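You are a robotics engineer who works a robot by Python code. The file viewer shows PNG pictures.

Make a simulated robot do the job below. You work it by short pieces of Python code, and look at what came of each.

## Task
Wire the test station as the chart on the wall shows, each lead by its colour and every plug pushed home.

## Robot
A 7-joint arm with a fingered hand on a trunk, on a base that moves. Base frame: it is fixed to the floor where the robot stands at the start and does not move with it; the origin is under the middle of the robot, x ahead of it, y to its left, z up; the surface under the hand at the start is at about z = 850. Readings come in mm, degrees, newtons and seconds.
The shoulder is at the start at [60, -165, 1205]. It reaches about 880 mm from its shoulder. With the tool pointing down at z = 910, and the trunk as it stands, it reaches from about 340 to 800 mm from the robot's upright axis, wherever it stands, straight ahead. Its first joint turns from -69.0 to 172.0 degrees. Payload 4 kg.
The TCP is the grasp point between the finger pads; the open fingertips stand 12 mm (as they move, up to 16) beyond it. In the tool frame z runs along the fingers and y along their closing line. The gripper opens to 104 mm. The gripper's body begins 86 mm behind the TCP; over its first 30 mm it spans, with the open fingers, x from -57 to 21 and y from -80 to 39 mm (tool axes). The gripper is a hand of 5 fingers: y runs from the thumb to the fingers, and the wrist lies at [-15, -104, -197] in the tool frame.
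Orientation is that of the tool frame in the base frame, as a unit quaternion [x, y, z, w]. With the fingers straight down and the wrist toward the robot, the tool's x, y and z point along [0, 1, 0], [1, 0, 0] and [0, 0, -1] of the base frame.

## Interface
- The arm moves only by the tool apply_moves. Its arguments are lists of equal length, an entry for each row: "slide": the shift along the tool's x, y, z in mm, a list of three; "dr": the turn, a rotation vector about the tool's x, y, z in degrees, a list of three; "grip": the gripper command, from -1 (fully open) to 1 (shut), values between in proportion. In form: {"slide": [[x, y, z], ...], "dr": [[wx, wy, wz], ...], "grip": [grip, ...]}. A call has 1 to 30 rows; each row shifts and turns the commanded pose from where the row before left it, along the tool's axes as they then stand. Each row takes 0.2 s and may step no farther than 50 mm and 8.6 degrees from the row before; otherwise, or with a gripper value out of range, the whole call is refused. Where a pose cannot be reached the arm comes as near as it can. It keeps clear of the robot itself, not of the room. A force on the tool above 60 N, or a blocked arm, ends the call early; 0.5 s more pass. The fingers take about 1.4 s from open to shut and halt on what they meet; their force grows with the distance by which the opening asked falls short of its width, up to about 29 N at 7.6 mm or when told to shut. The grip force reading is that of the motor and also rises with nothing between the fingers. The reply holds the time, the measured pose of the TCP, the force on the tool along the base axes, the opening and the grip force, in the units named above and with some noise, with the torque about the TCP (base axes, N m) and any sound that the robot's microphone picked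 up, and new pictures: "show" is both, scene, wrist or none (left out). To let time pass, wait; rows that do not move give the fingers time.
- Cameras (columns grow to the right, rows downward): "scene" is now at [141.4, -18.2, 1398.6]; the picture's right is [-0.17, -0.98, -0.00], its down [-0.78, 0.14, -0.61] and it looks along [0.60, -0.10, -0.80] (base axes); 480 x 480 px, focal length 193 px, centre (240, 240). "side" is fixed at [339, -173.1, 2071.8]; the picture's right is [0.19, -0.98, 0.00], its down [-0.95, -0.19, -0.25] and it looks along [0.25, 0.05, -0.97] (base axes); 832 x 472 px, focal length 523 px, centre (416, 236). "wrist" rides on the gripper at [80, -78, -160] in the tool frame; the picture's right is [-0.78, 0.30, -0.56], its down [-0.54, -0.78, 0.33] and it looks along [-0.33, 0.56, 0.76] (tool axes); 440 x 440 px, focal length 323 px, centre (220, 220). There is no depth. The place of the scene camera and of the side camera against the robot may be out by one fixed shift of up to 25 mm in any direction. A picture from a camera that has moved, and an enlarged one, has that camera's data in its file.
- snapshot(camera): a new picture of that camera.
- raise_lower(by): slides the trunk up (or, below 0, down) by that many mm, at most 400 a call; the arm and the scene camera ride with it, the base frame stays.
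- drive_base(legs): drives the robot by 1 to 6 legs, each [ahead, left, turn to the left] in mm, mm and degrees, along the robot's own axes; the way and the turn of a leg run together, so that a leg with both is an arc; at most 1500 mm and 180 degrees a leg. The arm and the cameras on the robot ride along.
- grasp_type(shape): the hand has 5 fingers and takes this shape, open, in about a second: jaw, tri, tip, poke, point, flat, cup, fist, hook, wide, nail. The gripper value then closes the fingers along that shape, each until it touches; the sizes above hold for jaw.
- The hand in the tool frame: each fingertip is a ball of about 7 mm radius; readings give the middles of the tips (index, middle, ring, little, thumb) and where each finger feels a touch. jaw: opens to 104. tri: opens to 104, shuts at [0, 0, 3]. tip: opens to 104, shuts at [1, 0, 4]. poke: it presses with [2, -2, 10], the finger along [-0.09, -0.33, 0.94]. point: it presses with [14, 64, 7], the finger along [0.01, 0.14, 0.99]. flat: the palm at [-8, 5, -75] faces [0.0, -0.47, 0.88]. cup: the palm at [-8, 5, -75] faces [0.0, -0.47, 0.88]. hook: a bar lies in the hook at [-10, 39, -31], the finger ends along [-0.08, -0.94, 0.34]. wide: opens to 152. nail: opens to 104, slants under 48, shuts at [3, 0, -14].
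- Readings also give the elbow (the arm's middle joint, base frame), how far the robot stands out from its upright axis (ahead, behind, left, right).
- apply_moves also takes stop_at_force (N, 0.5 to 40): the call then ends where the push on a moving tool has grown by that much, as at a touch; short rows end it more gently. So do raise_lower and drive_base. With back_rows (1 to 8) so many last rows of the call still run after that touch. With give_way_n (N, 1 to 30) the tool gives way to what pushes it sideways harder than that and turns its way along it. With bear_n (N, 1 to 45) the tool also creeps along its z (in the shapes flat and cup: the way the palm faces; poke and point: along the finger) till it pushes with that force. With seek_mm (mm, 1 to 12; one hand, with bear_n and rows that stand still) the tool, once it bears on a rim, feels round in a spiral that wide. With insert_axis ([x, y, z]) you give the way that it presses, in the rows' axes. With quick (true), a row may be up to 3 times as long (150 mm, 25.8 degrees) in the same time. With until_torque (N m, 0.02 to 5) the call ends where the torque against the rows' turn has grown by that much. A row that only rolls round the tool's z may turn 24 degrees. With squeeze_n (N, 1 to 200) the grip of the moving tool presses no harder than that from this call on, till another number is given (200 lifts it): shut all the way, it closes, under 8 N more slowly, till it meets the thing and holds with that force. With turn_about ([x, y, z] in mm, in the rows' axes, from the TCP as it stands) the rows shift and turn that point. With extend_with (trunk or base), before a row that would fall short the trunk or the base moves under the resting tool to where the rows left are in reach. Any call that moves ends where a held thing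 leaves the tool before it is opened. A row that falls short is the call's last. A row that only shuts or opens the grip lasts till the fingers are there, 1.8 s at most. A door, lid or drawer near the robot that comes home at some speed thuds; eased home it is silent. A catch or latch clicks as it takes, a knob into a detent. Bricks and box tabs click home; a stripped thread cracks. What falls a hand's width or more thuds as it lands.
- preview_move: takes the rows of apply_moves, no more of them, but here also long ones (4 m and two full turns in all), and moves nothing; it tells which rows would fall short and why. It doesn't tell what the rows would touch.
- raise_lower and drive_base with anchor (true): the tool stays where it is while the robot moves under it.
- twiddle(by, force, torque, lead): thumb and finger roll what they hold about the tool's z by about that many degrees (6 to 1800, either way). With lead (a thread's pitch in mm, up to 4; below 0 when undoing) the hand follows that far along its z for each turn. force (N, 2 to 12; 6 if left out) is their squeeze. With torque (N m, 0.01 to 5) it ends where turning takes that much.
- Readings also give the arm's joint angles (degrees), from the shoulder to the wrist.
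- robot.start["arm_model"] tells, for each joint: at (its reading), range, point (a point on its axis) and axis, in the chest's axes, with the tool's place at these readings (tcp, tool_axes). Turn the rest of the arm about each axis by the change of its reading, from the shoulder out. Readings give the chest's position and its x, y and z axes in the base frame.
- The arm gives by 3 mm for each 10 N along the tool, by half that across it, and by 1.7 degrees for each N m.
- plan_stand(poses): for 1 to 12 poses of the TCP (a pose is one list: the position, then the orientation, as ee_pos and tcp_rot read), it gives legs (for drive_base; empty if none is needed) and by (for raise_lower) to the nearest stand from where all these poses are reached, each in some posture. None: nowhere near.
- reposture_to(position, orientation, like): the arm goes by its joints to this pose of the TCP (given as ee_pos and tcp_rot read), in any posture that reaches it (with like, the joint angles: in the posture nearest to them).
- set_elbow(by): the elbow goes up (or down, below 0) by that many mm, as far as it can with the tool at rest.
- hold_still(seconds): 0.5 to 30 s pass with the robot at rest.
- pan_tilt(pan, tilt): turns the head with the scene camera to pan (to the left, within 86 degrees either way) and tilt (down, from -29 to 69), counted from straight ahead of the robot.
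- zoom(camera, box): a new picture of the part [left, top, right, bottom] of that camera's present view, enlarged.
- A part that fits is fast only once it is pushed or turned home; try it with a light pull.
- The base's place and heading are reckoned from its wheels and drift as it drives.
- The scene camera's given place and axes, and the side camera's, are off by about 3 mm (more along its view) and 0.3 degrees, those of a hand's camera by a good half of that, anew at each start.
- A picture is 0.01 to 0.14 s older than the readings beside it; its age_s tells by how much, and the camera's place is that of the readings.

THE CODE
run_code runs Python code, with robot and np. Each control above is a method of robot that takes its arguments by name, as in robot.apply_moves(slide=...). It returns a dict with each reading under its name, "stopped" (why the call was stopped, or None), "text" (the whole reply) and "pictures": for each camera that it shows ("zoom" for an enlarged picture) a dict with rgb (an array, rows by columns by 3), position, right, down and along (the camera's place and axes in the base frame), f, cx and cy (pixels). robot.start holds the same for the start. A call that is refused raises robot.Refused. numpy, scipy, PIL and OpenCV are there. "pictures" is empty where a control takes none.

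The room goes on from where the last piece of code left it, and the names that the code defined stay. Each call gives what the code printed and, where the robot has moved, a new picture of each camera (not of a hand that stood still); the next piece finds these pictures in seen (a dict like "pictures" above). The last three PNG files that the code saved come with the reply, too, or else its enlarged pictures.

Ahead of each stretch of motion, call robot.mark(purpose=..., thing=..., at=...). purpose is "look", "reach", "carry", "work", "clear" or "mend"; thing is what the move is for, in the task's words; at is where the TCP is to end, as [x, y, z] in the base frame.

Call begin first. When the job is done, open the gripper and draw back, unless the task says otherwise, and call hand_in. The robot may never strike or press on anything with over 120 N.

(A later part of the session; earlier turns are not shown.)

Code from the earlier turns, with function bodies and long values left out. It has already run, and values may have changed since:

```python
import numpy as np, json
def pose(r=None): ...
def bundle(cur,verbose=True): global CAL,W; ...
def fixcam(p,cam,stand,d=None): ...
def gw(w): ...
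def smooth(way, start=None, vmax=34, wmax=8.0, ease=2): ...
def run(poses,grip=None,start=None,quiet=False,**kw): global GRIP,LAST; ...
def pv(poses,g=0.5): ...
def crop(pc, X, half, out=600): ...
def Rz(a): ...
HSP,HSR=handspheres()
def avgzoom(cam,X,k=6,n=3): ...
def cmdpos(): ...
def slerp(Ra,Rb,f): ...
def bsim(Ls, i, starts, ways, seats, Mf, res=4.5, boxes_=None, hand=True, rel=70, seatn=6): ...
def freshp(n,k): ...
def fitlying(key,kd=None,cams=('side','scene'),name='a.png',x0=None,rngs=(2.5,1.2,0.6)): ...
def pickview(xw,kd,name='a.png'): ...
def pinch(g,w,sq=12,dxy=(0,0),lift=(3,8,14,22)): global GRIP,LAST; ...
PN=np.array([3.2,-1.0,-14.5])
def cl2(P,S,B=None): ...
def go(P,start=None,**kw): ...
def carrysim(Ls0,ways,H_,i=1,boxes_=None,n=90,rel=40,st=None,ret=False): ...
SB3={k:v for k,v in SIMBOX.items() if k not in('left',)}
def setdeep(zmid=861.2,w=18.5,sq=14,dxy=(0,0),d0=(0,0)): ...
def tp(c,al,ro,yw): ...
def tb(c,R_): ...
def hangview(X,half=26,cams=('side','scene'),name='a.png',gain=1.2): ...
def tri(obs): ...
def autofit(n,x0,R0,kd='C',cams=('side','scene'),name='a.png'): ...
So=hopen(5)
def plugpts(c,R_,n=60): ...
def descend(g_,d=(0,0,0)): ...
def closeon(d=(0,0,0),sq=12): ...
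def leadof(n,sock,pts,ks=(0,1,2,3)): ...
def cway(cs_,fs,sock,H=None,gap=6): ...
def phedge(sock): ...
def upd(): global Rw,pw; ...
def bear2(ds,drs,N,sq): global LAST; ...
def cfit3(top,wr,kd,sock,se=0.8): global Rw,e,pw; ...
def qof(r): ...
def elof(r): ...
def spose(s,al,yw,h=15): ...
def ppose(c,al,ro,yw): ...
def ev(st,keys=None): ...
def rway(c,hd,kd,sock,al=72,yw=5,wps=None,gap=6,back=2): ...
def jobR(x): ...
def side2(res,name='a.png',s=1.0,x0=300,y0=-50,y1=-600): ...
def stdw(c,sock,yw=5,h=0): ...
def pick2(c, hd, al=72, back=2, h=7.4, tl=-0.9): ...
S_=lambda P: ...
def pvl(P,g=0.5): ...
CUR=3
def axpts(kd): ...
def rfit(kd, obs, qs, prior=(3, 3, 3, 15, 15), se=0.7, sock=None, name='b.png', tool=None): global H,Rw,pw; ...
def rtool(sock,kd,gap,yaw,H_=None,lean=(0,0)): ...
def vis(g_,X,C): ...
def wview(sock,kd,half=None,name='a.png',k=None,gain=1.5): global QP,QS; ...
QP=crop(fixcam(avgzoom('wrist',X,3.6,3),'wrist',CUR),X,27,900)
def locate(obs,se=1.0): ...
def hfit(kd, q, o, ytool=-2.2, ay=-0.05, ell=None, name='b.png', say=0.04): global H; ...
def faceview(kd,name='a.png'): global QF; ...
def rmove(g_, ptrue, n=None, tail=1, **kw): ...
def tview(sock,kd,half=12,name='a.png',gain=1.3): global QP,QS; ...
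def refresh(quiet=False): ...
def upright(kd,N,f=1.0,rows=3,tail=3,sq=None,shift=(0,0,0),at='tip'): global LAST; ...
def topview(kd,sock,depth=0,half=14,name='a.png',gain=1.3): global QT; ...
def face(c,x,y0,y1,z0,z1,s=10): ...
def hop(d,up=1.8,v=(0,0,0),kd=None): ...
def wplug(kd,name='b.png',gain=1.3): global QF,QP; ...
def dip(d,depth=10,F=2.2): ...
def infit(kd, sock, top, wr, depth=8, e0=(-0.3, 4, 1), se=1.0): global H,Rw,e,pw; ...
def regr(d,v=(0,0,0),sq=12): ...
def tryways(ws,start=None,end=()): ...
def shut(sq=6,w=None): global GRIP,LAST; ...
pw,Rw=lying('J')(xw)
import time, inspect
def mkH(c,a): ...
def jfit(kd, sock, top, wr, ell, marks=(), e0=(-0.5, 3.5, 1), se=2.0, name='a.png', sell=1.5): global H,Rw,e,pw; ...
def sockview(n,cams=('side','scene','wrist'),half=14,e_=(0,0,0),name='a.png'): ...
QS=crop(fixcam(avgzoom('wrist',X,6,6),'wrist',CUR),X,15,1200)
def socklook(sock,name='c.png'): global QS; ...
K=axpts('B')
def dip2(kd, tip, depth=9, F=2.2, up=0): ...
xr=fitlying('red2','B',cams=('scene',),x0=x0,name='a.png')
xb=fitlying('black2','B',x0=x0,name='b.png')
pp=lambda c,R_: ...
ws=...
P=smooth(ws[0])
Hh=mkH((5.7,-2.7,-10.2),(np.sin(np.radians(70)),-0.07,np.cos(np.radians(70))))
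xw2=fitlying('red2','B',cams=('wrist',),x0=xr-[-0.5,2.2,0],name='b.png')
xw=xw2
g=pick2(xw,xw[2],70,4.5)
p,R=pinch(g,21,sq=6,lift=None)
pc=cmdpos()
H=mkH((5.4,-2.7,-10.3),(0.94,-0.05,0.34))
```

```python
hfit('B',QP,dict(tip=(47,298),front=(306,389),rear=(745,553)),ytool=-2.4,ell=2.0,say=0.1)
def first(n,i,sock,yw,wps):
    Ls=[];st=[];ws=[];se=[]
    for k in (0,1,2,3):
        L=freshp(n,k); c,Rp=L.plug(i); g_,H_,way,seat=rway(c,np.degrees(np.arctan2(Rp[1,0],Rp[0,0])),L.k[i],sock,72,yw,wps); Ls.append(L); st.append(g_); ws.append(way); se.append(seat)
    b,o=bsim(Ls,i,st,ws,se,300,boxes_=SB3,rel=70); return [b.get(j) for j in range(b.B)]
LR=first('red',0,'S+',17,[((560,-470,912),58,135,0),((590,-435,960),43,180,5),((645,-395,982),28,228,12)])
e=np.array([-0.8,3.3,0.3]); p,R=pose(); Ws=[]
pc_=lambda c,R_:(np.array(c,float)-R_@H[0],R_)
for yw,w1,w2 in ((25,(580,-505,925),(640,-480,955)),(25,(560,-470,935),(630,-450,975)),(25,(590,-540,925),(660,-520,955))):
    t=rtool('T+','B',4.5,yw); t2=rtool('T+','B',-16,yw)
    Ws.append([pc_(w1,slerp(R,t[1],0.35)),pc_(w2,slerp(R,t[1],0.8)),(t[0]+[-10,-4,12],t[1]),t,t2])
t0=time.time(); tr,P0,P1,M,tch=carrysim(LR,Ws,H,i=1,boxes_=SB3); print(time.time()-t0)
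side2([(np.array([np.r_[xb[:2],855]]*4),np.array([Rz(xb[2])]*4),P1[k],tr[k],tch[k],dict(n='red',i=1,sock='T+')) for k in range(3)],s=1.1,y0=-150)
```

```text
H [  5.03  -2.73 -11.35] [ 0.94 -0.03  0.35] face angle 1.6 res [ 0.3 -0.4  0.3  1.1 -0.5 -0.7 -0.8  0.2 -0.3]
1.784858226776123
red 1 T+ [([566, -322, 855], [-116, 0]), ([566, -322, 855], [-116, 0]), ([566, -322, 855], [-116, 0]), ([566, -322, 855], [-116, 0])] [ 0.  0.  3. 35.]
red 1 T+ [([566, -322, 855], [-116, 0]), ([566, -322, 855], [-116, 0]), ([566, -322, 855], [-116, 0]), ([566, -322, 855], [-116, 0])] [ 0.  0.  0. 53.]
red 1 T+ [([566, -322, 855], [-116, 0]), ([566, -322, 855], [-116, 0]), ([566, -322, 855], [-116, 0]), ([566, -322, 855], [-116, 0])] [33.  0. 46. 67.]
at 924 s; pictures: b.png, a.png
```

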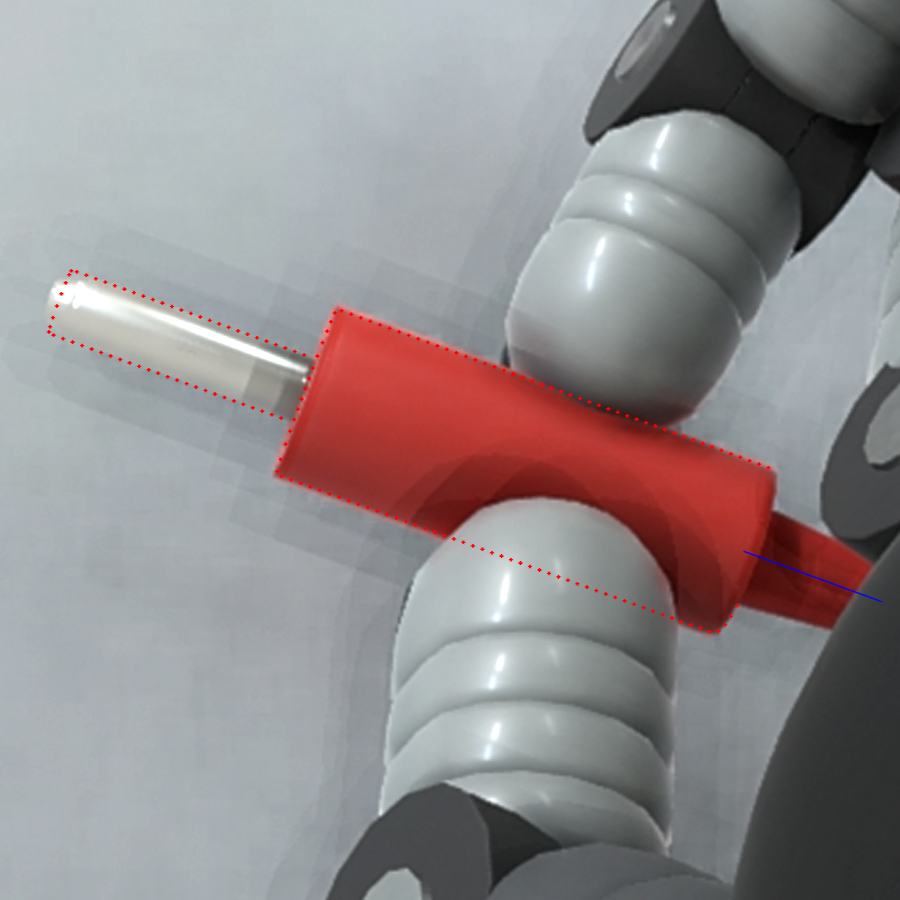

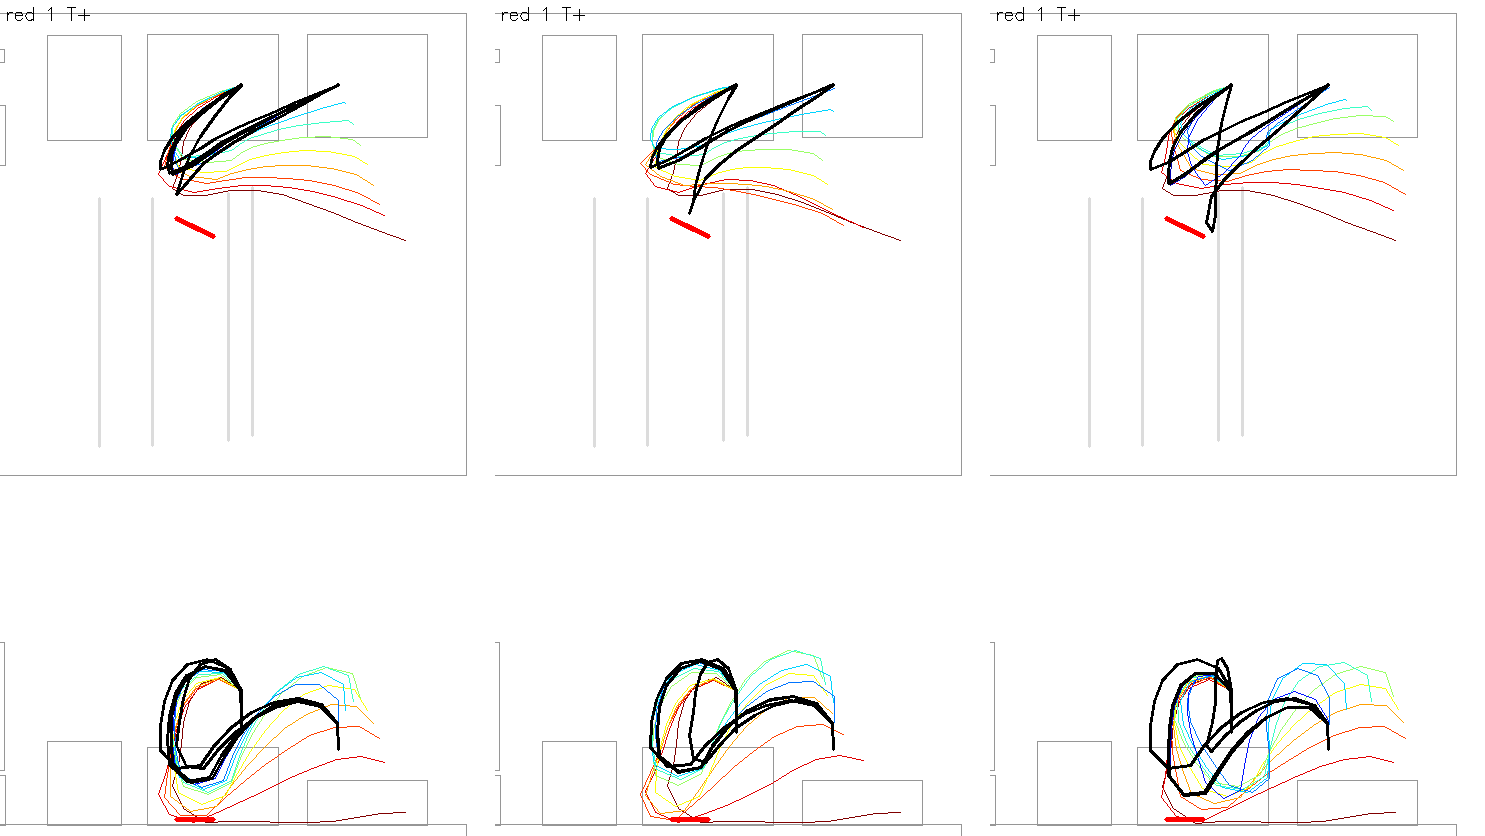

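```python
def dens(P,n=4): t=np.linspace(0,len(P)-1,(len(P)-1)*n+1); return np.c_[[np.interp(t,np.arange(len(P)),P[:,k]) for k in range(3)]].T
def pen(P,g_):
    S=So@g_[1].T+g_[0]; D=np.linalg.norm(dens(P)[:,None]-S[None],axis=2)-HSR-2; i,j=np.unravel_index(D.argmin(),D.shape); return int(D.min()),So[j].round().astype(int).tolist()
for al in (70,76,84):
    gb=pick2(xb,xb[2],al,4.5); print(al,(gb[0]+gb[1]@[-15,-104,-197]).round(),cl2([gb],So,SB3))
gb=pick2(xb,xb[2],78,4.5); Ws=[]; desc=[]
for yw,w1,w2 in ((25,(580,-505,925),(640,-480,955)),(40,(580,-505,925),(640,-480,955)),(25,(600,-500,960),(700,-470,1030)),(25,(600,-540,950),(715,-540,990)),(25,(600,-450,980),(715,-420,1080)),(40,(600,-500,960),(715,-470,1030))):
    t=rtool('T+','B',4.5,yw); t2=rtool('T+','B',-16,yw)
    Ws.append([pc_(w1,slerp(R,t[1],0.35)),pc_(w2,slerp(R,t[1],0.8)),(t[0]+[-3,-4,14],t[1]),t,t2]); desc.append((yw,w1,w2))
tr,P0,P1,M,tch=carrysim(LR,Ws,H,i=1,boxes_=SB3)
for k in range(len(Ws)): print(desc[k],[pen(Q,gb) for Q in P1[k]])
side2([(np.array([np.r_[xb[:2],855]]),np.array([Rz(xb[2])]),P1[k][:1],tr[k],tch[k],dict(n='red',i=1,sock='T+')) for k in range(len(Ws))],s=0.8,y0=-220)
```

```text
70 [ 698. -294. 1022.] {'table': (-0.6, 0, [3, -19, -14]), 'wall': (2.2, 0, [-15, -104, -197]), 'board': (-1.5, 0, [2, -44, -18]), 'mon': (5.1, 0, [-32, -25, -115]), 'sup': (-1.2, 0, [-15, -35, -110]), 'pink': (11.5, 0, [-15, -104, -197]), 'blk': (-27.8, 0, [-15, -104, -197]), 'red': (-7.7, 0, [6, -32, -90])}
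76 [ 690. -309. 1029.] {'table': (-0.6, 0, [3, -19, -14]), 'wall': (10.0, 0, [-15, -104, -197]), 'board': (-1.3, 0, [2, -44, -18]), 'mon': (14.6, 0, [-32, -25, -115]), 'sup': (4.9, 0, [-15, -35, -110]), 'blk': (-25.5, 0, [-15, -104, -197]), 'red': (-14.0, 0, [-15, -35, -110])}
84 [ 679. -331. 1036.] {'table': (-0.7, 0, [3, -19, -14]), 'board': (-1.1, 0, [2, -44, -18]), 'sup': (12.2, 0, [-15, -35, -110]), 'blk': (-16.3, 0, [-15, -104, -197]), 'red': (-25.8, 0, [-15, -35, -110])}
(25, (580, -505, 925), (640, -480, 955)) [(-28, [-15, -54, -132]), (-34, [-15, -72, -153]), (-29, [-15, -54, -132]), (-14, [-15, -72, -153])]
(40, (580, -505, 925), (640, -480, 955)) [(-28, [-15, -72, -153]), (-35, [-15, -72, -153]), (-29, [-15, -72, -153]), (-33, [-15, -54, -132])]
(25, (600, -500, 960), (700, -470, 1030)) [(-37, [-15, -104, -197]), (-40, [-15, -104, -197]), (-39, [-15, -104, -197]), (7, [86, -88, -174])]
(25, (600, -540, 950), (715, -540, 990)) [(-10, [-15, -72, -153]), (-9, [-15, -72, -153]), (-10, [-15, -72, -153]), (-3, [-15, -104, -197])]
(25, (600, -450, 980), (715, -420, 1080)) [(-28, [-15, -104, -197]), (-20, [-15, -104, -197]), (-19, [-15, -104, -197]), (-16, [-15, -104, -197])]
(40, (600, -500, 960), (715, -470, 1030)) [(-40, [-15, -104, -197]), (-31, [-15, -104, -197]), (-39, [-15, -104, -197]), (14, [-15, -104, -197])]
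red 1 T+ [([566, -322, 855], [-116, 0])] [11.  1.  8. 38.]
red 1 T+ [([566, -322, 855], [-116, 0])] [0. 0. 0. 0.]
red 1 T+ [([566, -322, 855], [-116, 0])] [ 0.  0.  0. 21.]
red 1 T+ [([566, -322, 855], [-116, 0])] [ 0.  0.  0. 52.]
red 1 T+ [([566, -322, 855], [-116, 0])] [10. 10.  9.  5.]
red 1 T+ [([566, -322, 855], [-116, 0])] [0. 0. 0. 4.]
at 924 s; pictures: a.png
```

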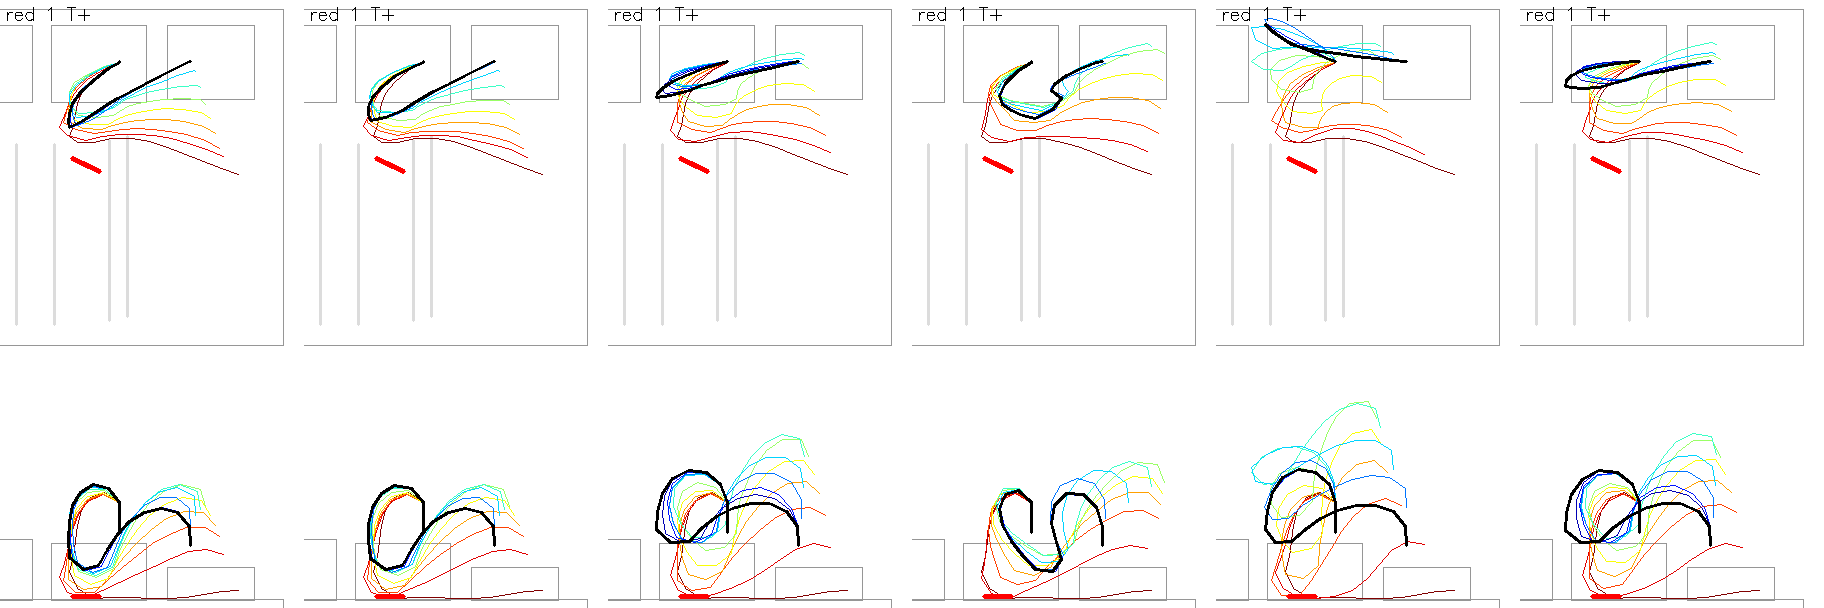

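```python
gb=pick2(xb,xb[2],82,4.5); Ws=[]; desc=[]
for yw,w1,w2 in ((25,(600,-540,950),(715,-540,990)),(25,(600,-530,940),(685,-520,975)),(25,(605,-535,930),(690,-530,955)),(32,(600,-545,940),(690,-550,970)),(25,(600,-550,945),(690,-570,970)),(32,(600,-525,945),(690,-505,985))):
    t=rtool('T+','B',4.5,yw); t2=rtool('T+','B',-16,yw)
    Ws.append([pc_(w1,slerp(R,t[1],0.4)),pc_(w2,slerp(R,t[1],0.9)),(t[0]+[-2,-10,14],t[1]),t,t2]); desc.append((yw,w1,w2))
tr,P0,P1,M,tch=carrysim(LR,Ws,H,i=1,boxes_=SB3)
for k in range(len(Ws)):
    P=smooth(Ws[k][:-1],vmax=26); print(desc[k],[pen(Q,gb)[0] for Q in P1[k]],len(P),cl2(P[2:],HSP,SB3),pv(P+[Ws[k][-1]],1)[:60])
side2([(np.array([np.r_[xb[:2],855]]*4),np.array([Rz(xb[2])]*4),P1[k],tr[k],tch[k],dict(n='red',i=1,sock='T+')) for k in range(len(Ws))],s=0.8,y0=-220)
```

```text
(25, (600, -540, 950), (715, -540, 990)) [-13, -15, -13, 0] 18 {} every row is in reach
(25, (600, -530, 940), (685, -520, 975)) [-15, -30, -15, -1] 17 {} every row is in reach
(25, (605, -535, 930), (690, -530, 955)) [-14, -15, -13, -4] 17 {} every row is in reach
(32, (600, -545, 940), (690, -550, 970)) [-14, -15, -14, -1] 17 {} every row is in reach
(25, (600, -550, 945), (690, -570, 970)) [-13, -15, -13, 0] 18 {} every row is in reach
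(32, (600, -525, 945), (690, -505, 985)) [-29, -32, -29, -1] 16 {} every row is in reach
red 1 T+ [([566, -322, 855], [-116, 0]), ([566, -322, 855], [-116, 0]), ([566, -322, 855], [-116, 0]), ([566, -322, 855], [-116, 0])] [  3.   2.   2. 108.]
red 1 T+ [([566, -322, 855], [-116, 0]), ([566, -322, 855], [-116, 0]), ([566, -322, 855], [-116, 0]), ([566, -322, 855], [-116, 0])] [ 0.  0.  0. 89.]
red 1 T+ [([566, -322, 855], [-116, 0]), ([566, -322, 855], [-116, 0]), ([566, -322, 855], [-116, 0]), ([566, -322, 855], [-116, 0])] [ 0.  0.  0. 74.]
red 1 T+ [([566, -322, 855], [-116, 0]), ([566, -322, 855], [-116, 0]), ([566, -322, 855], [-116, 0]), ([566, -322, 855], [-116, 0])] [ 0.  0.  0. 94.]
red 1 T+ [([566, -322, 855], [-116, 0]), ([566, -322, 855], [-116, 0]), ([566, -322, 855], [-116, 0]), ([566, -322, 855], [-116, 0])] [  0.   0.   0. 104.]
red 1 T+ [([566, -322, 855], [-116, 0]), ([566, -322, 855], [-116, 0]), ([566, -322, 855], [-116, 0]), ([566, -322, 855], [-116, 0])] [ 0.  0.  0. 77.]
at 924 s; pictures: scene, wrist, side, a.png
```

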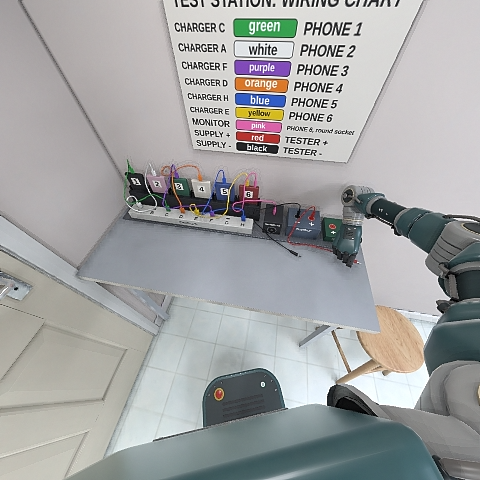

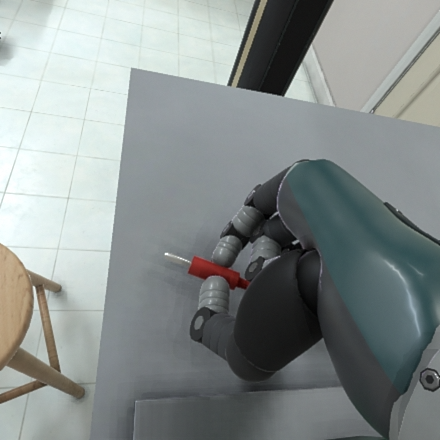

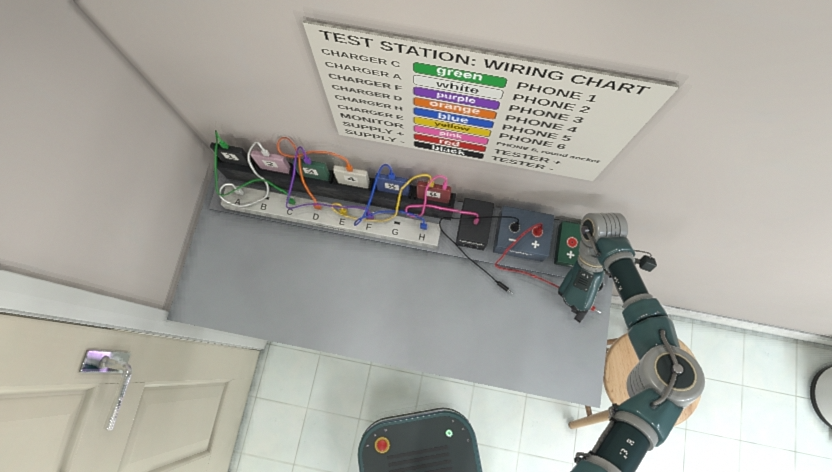

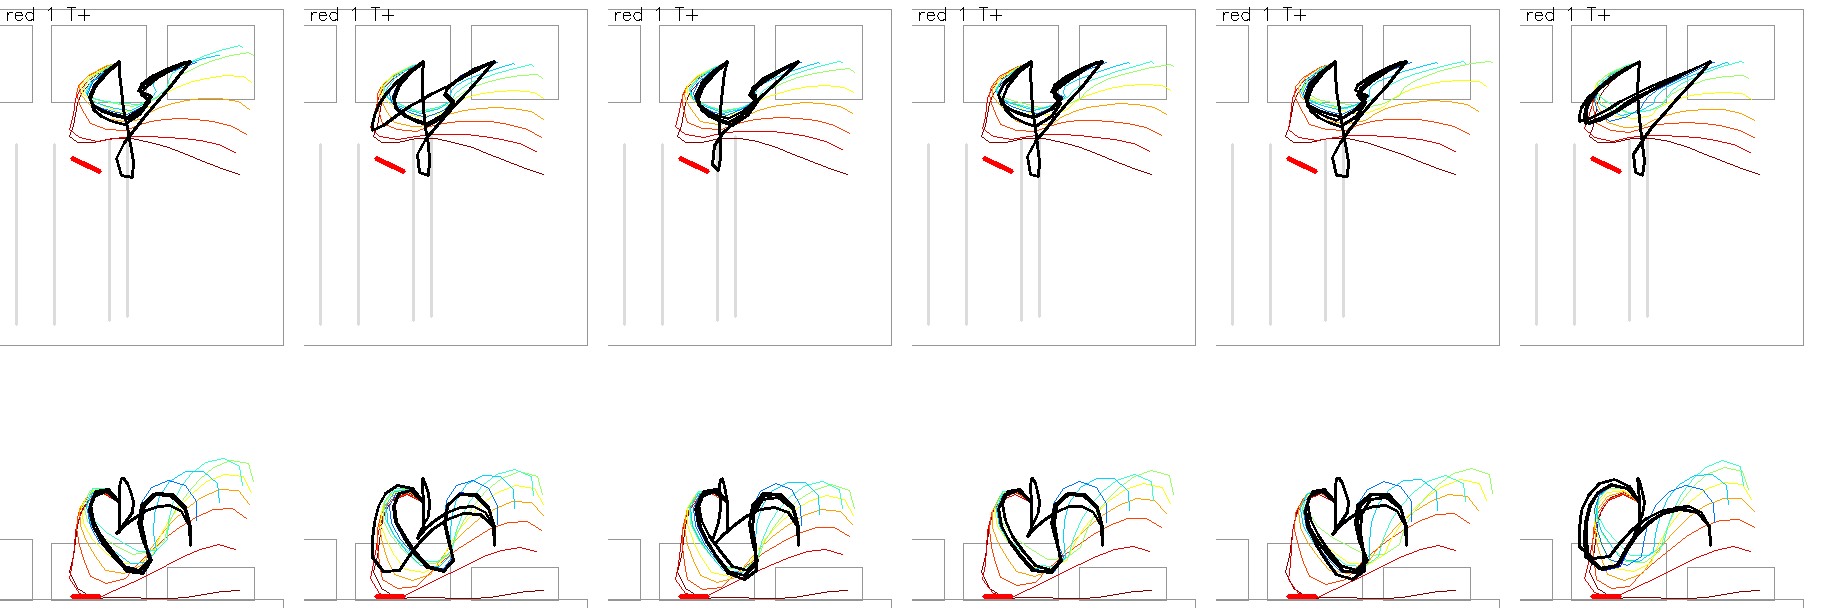

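```python
yw=27; gE=rtool('T+','B',4.5,yw); gE=(gE[0]-e,gE[1])
way=[pc_((600,-540,938),slerp(R,gE[1],0.4)),pc_((690,-542,966),slerp(R,gE[1],0.9)),(gE[0]+[-2,-10,14],gE[1]),gE]
P=smooth(way,vmax=24); print(len(P),cl2(P[2:],HSP,SB3),cl2([rtool('T+','B',-20.5,yw)],So,SB3),pv(P+[(gE[0]-[0,0,25],gE[1])],1))
robot.mark(purpose='carry',thing='red lead, second plug to TESTER +',at=gE[0].round().tolist())
r=go(P+[P[-1]])
refresh(); upd(); wplug('B'); tip=pw+Rw[:,0]*K['tip']+e-W['T+']; print(tip); topview('B','T+',-tip[2]); socklook('T+')
```

```text
18 {} {'sup': (12.6, 0, [3, 47, -38]), 'tes': (3.5, 0, [2, -44, -18])} every row is in reach
t 928.4 p [704.4, -454.9, 924.3] F [-0.1, 0.1, 1.3] T [-0.03, -0.04, 0.0] w 6.1 ff 4.3 q [28, 69, -51, 62, -7, 55, -9] el [307, -647, 1158]
   > touch: [[1.0, 3.1, -9.9], -, -, -, [2.5, -6.1, -13.1]]
   > joints allow a turn about the tool's z of: [190.0, -130.0]
   tips [3.2, 7.6, -13.5] [3.0, -13.5, -15.1]
   err [ 0.84 -1.85 -1.07] [ 0.07 -0.18  0.08]
pose moved [-0.4  2.1  1. ] [-0.07 -0.1   0.02]
[0.58 0.23 4.39]
cam [ 579. -608.  905.] socket at [438. 477.]
at 928 s; pictures: scene, wrist, side, b.png, a.png, c.png
```

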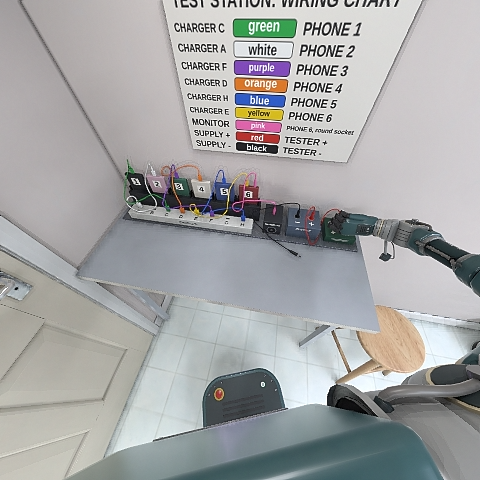

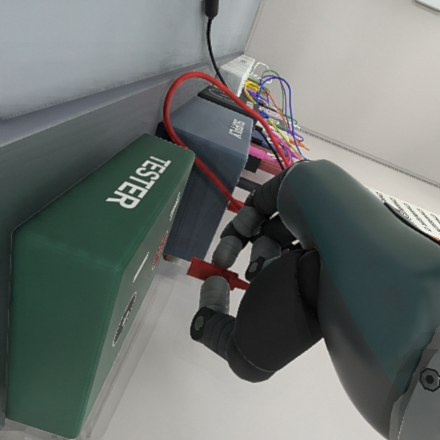

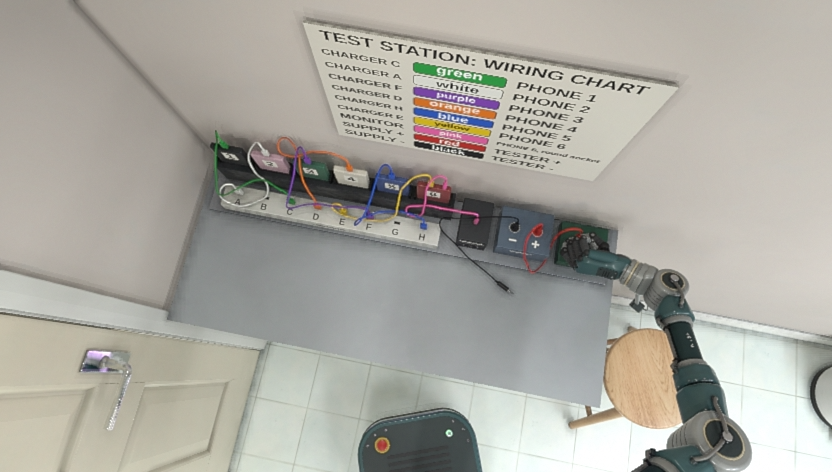

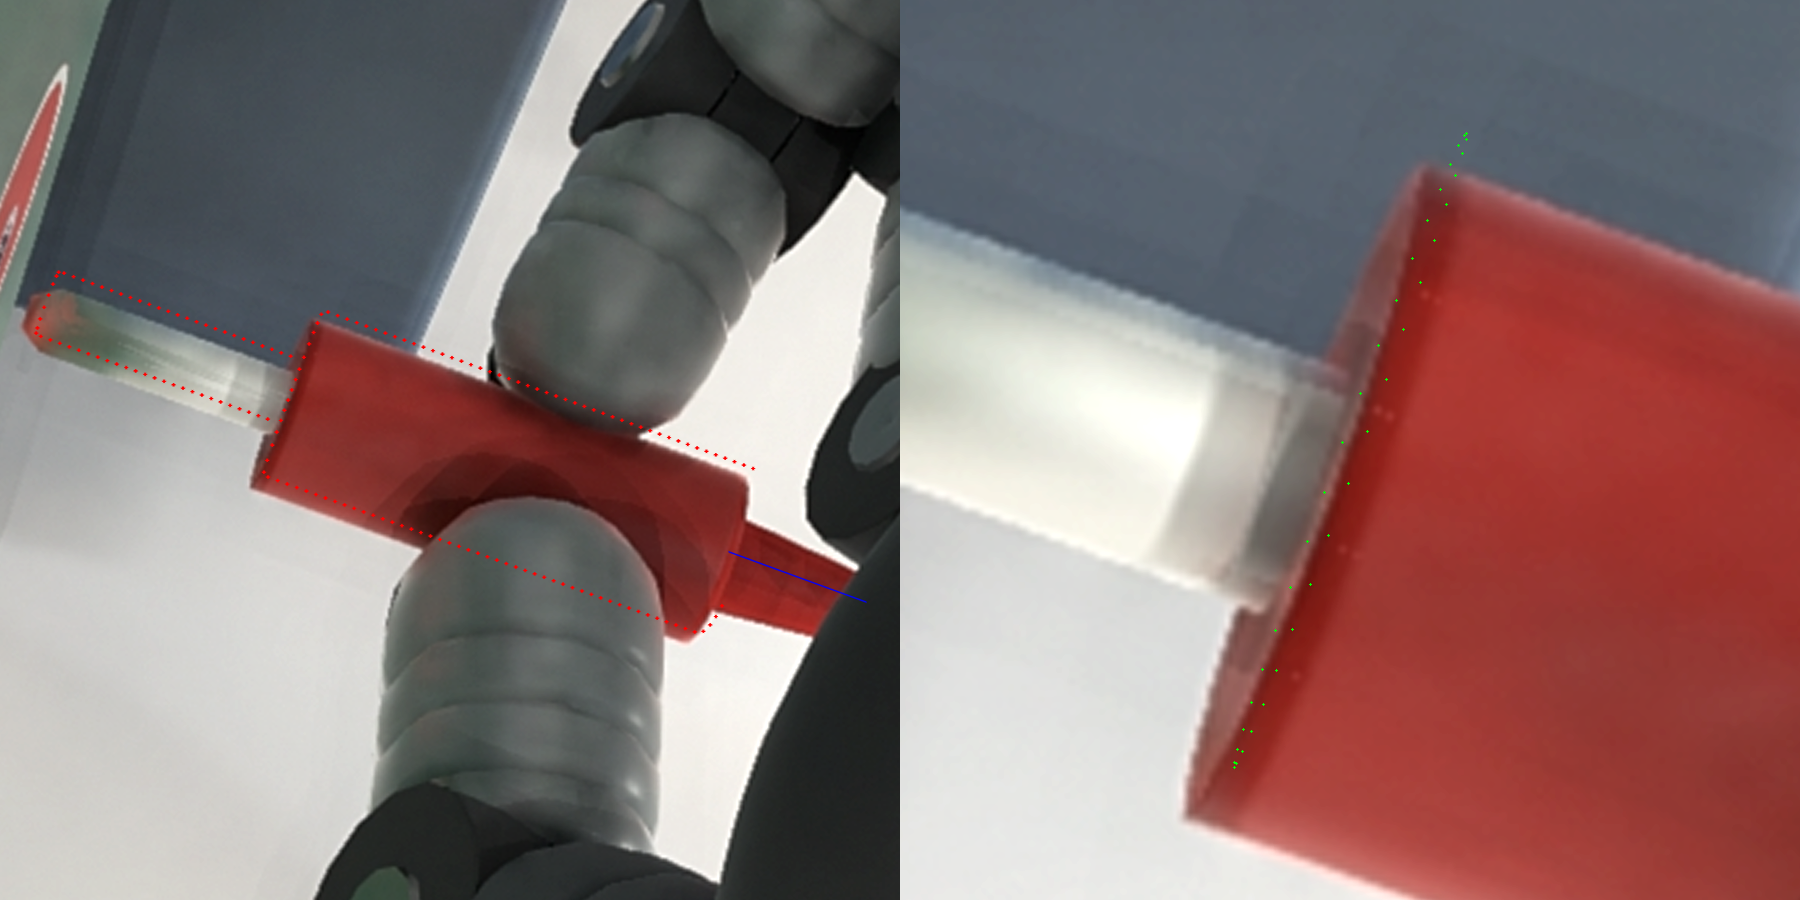

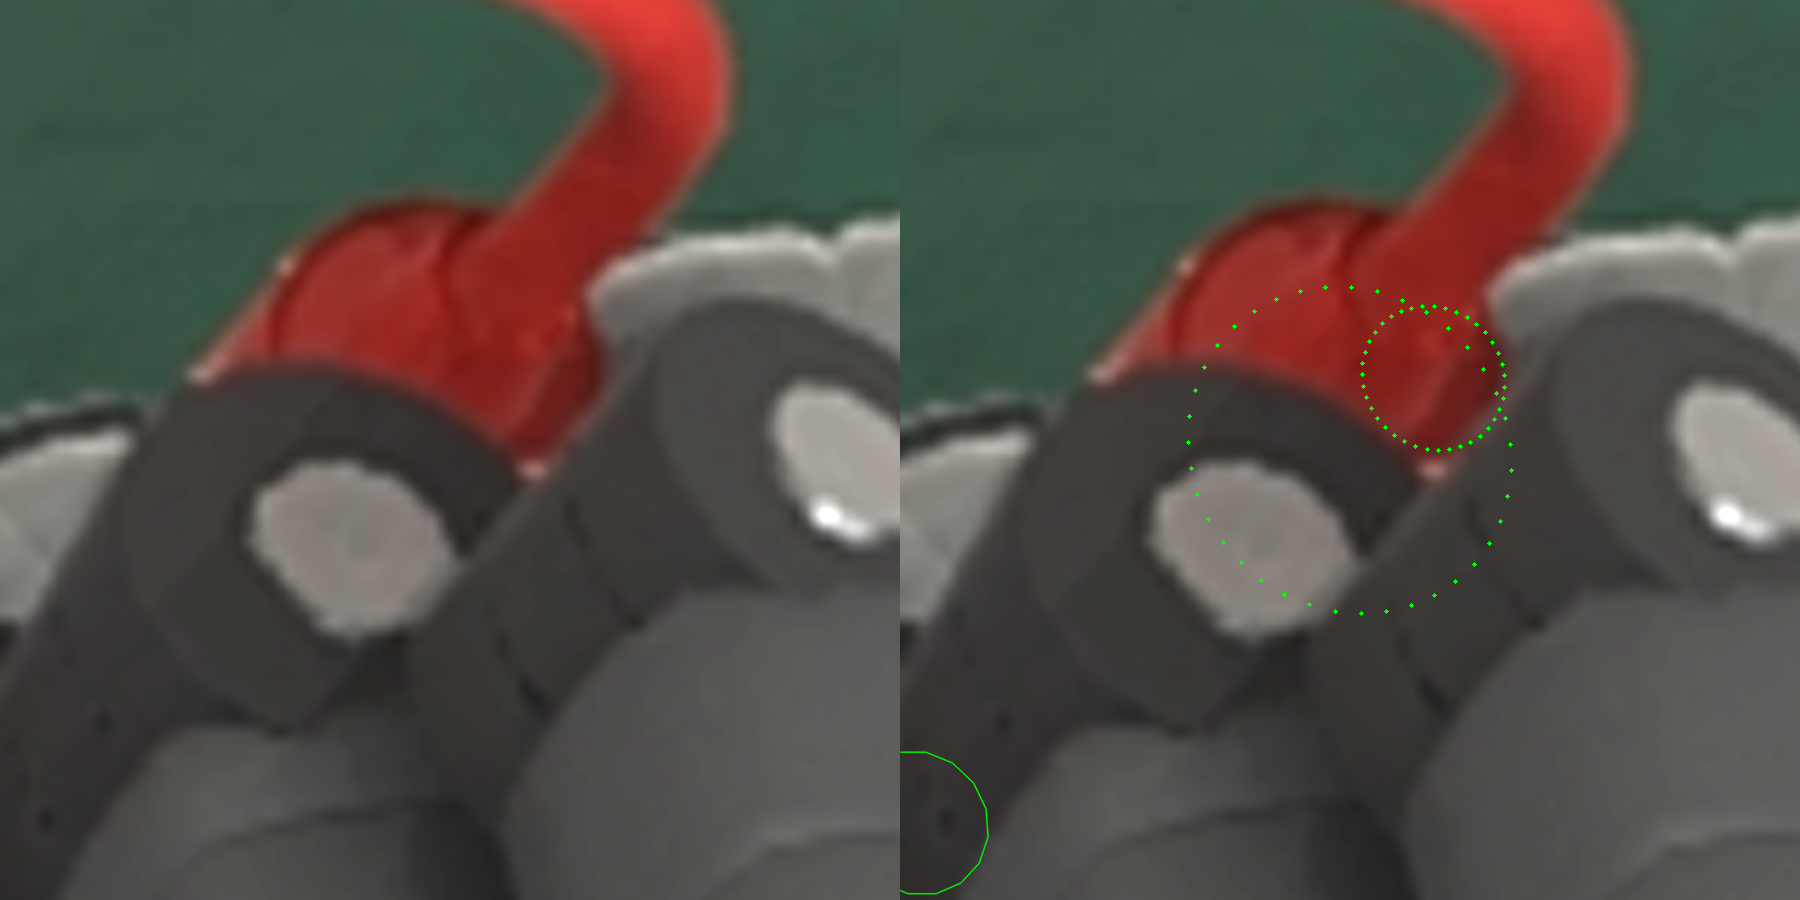

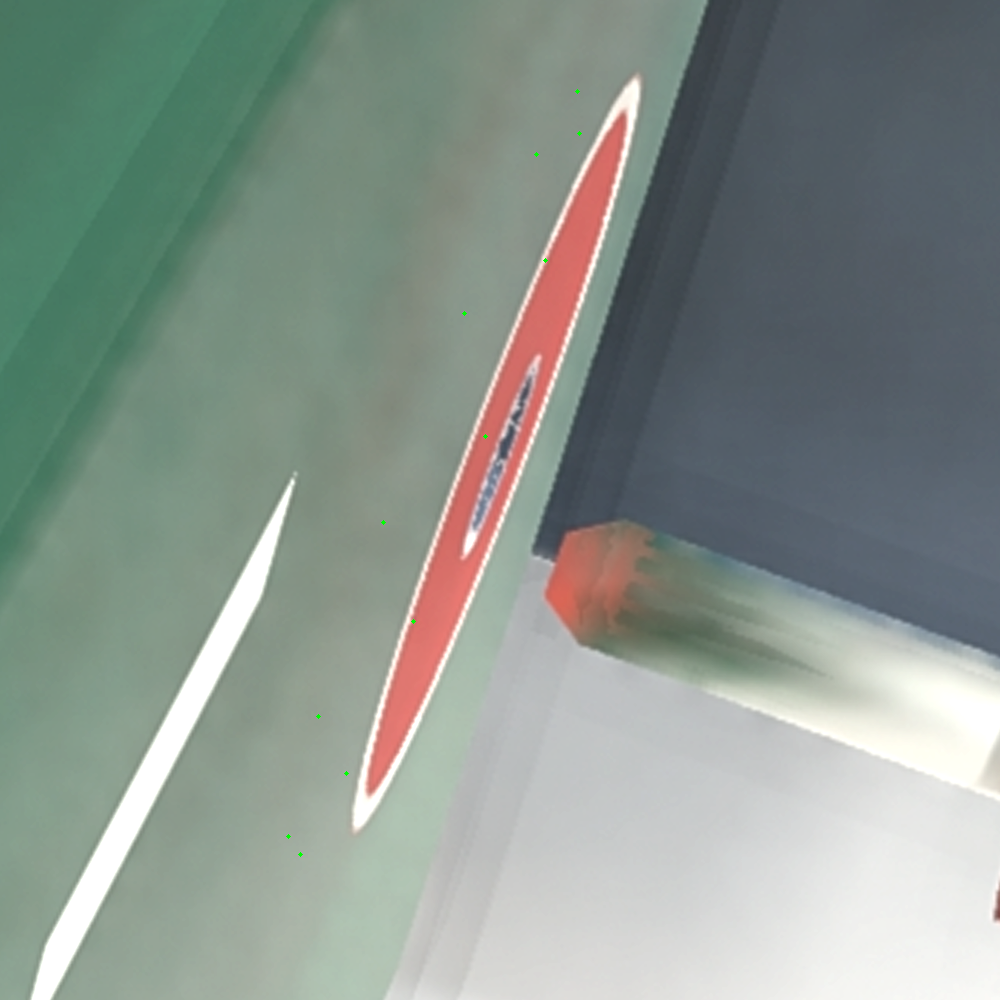

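```python
tip=jfit('B','T+',dict(rear=(436,362)),dict(tip=(26,317),front=(284,404),rear=(718,563)),4.0,[(QS,W['T+'],(501,456))],e0=e.copy(),se=1.5); print(pose()[0],cmdpos())
q=crop(fixcam(avgzoom('side',W['T-'],6,3),'side',CUR),W['T-'],14,600)
```

```text
tip-sock [ 2.48 -1.19  2.68] lean [-0.7 -2. ] e [ 0.4  2.8 -1.3] in tool [  4.74  -3.19 -10.16] [ 0.94 -0.06  0.32] res [-0.   0.  -0.1 -0.5  0.3  1.3 -0.2 -0.3 -0.1  0.   0.8 -0.4 -1.  -0.2]
[ 703.98 -452.8   925.31] [ 704.32 -454.22  924.55]
at 928 s; pictures: scene, wrist, side, 4253_zoom.png, 4255_zoom.png, 4257_zoom.png
```

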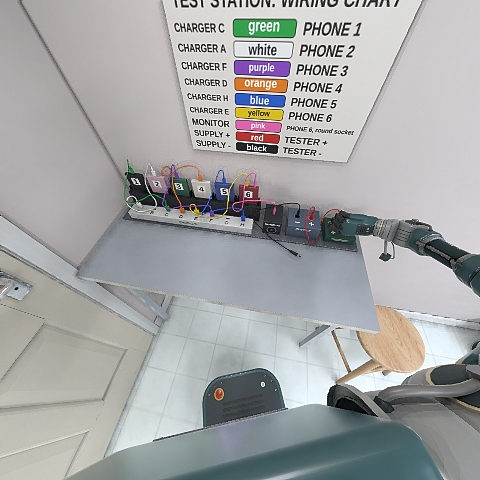

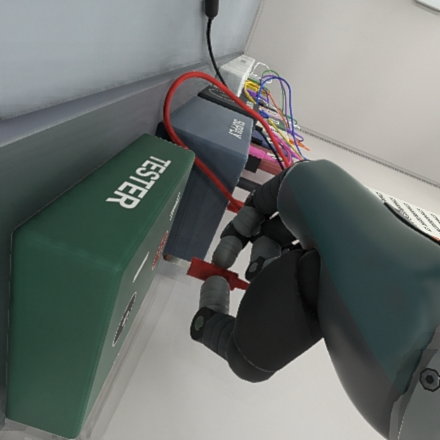

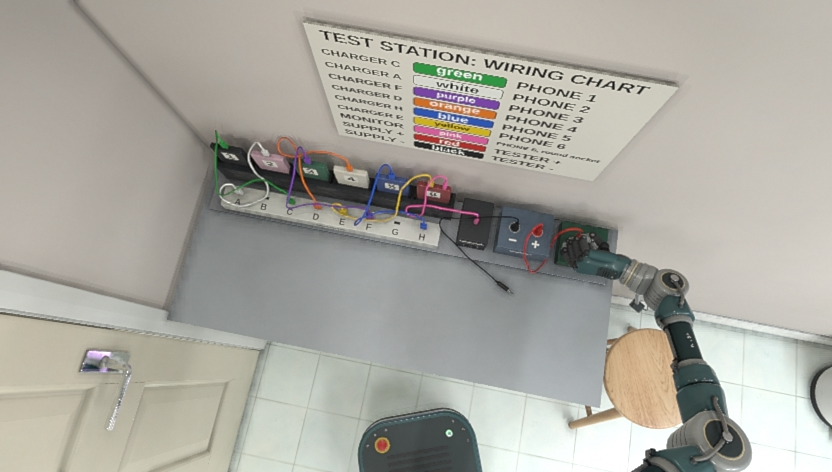

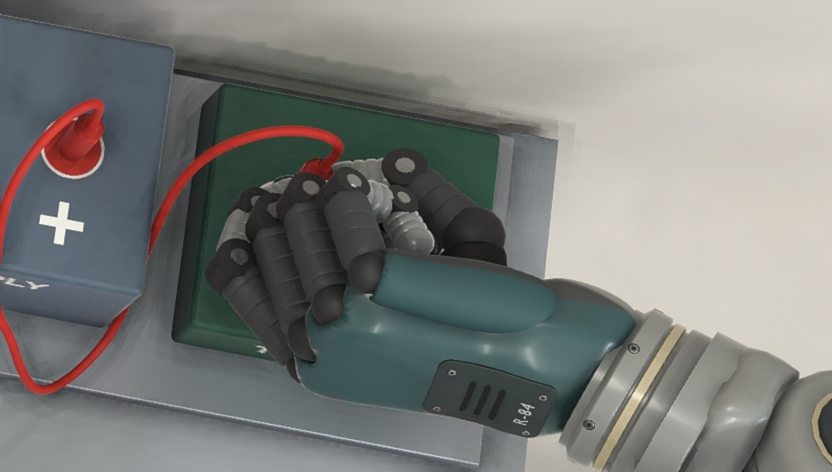

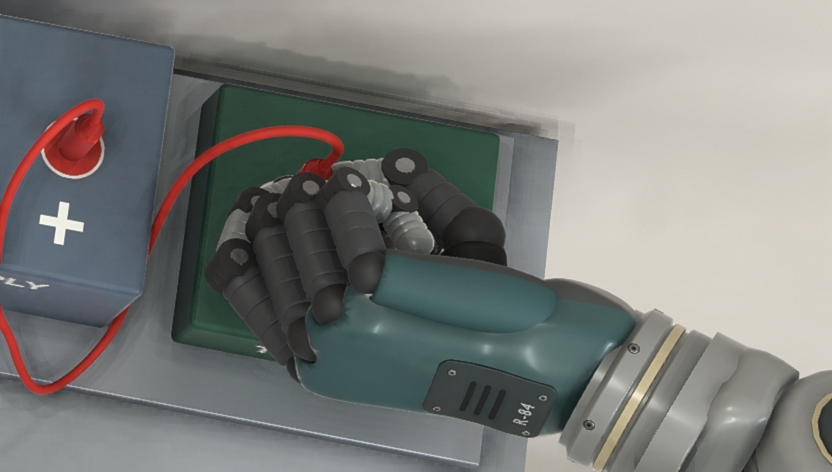

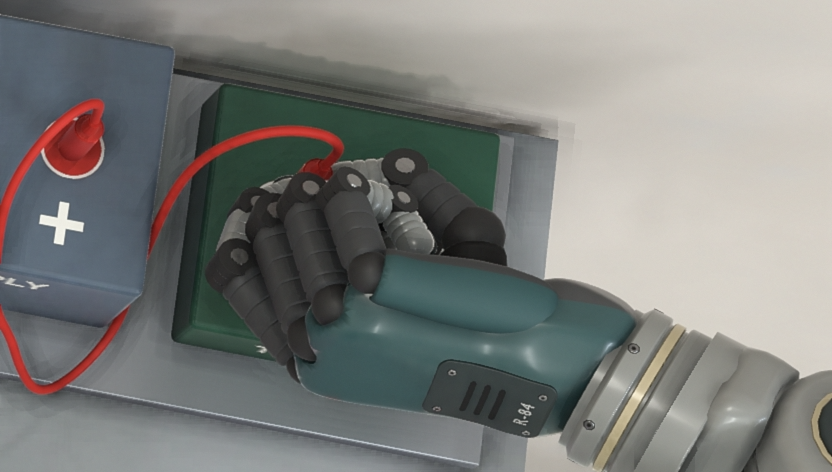

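```python
robot.mark(purpose='work',thing='red plug into TESTER +',at=[702,-453,903])
r=dip2('B',tip,depth=11,up=0.5)
tip=pw+Rw[:,0]*K['tip']+e-W['T+']; print('tip-sock',tip,'lean',np.degrees(Rw[:2,0]))
wplug('B'); topview('B','T+',-tip[2])
```

```text
t 931.2 p [702.6, -454.6, 916.8] F [0.7, -0.5, 1.0] T [-0.04, 0.01, 0.0] w 4.7 ff 6.1 q [26, 68, -50, 60, -5, 57, -12] el [305, -643, 1147]
   > touch: [[1.6, 2.9, -9.8], -, -, -, [4.0, -6.9, -10.4]]
   > joints allow a turn about the tool's z of: [190.0, -130.0]
   > stopped in row 12: the force on the tool changed by as much as was asked; the commanded pose now lies on the row's line, as far along as the tool got
   tips [3.4, 7.9, -12.4] [3.9, -12.0, -15.4]
   err [ 1.52 -1.9   4.09] [ 0.09 -0.02 -0.53]
tip-sock [ 1.95  0.59 -8.43] lean [-0.04  0.01]
at 931 s; pictures: scene, wrist, side, b.png, a.png
```

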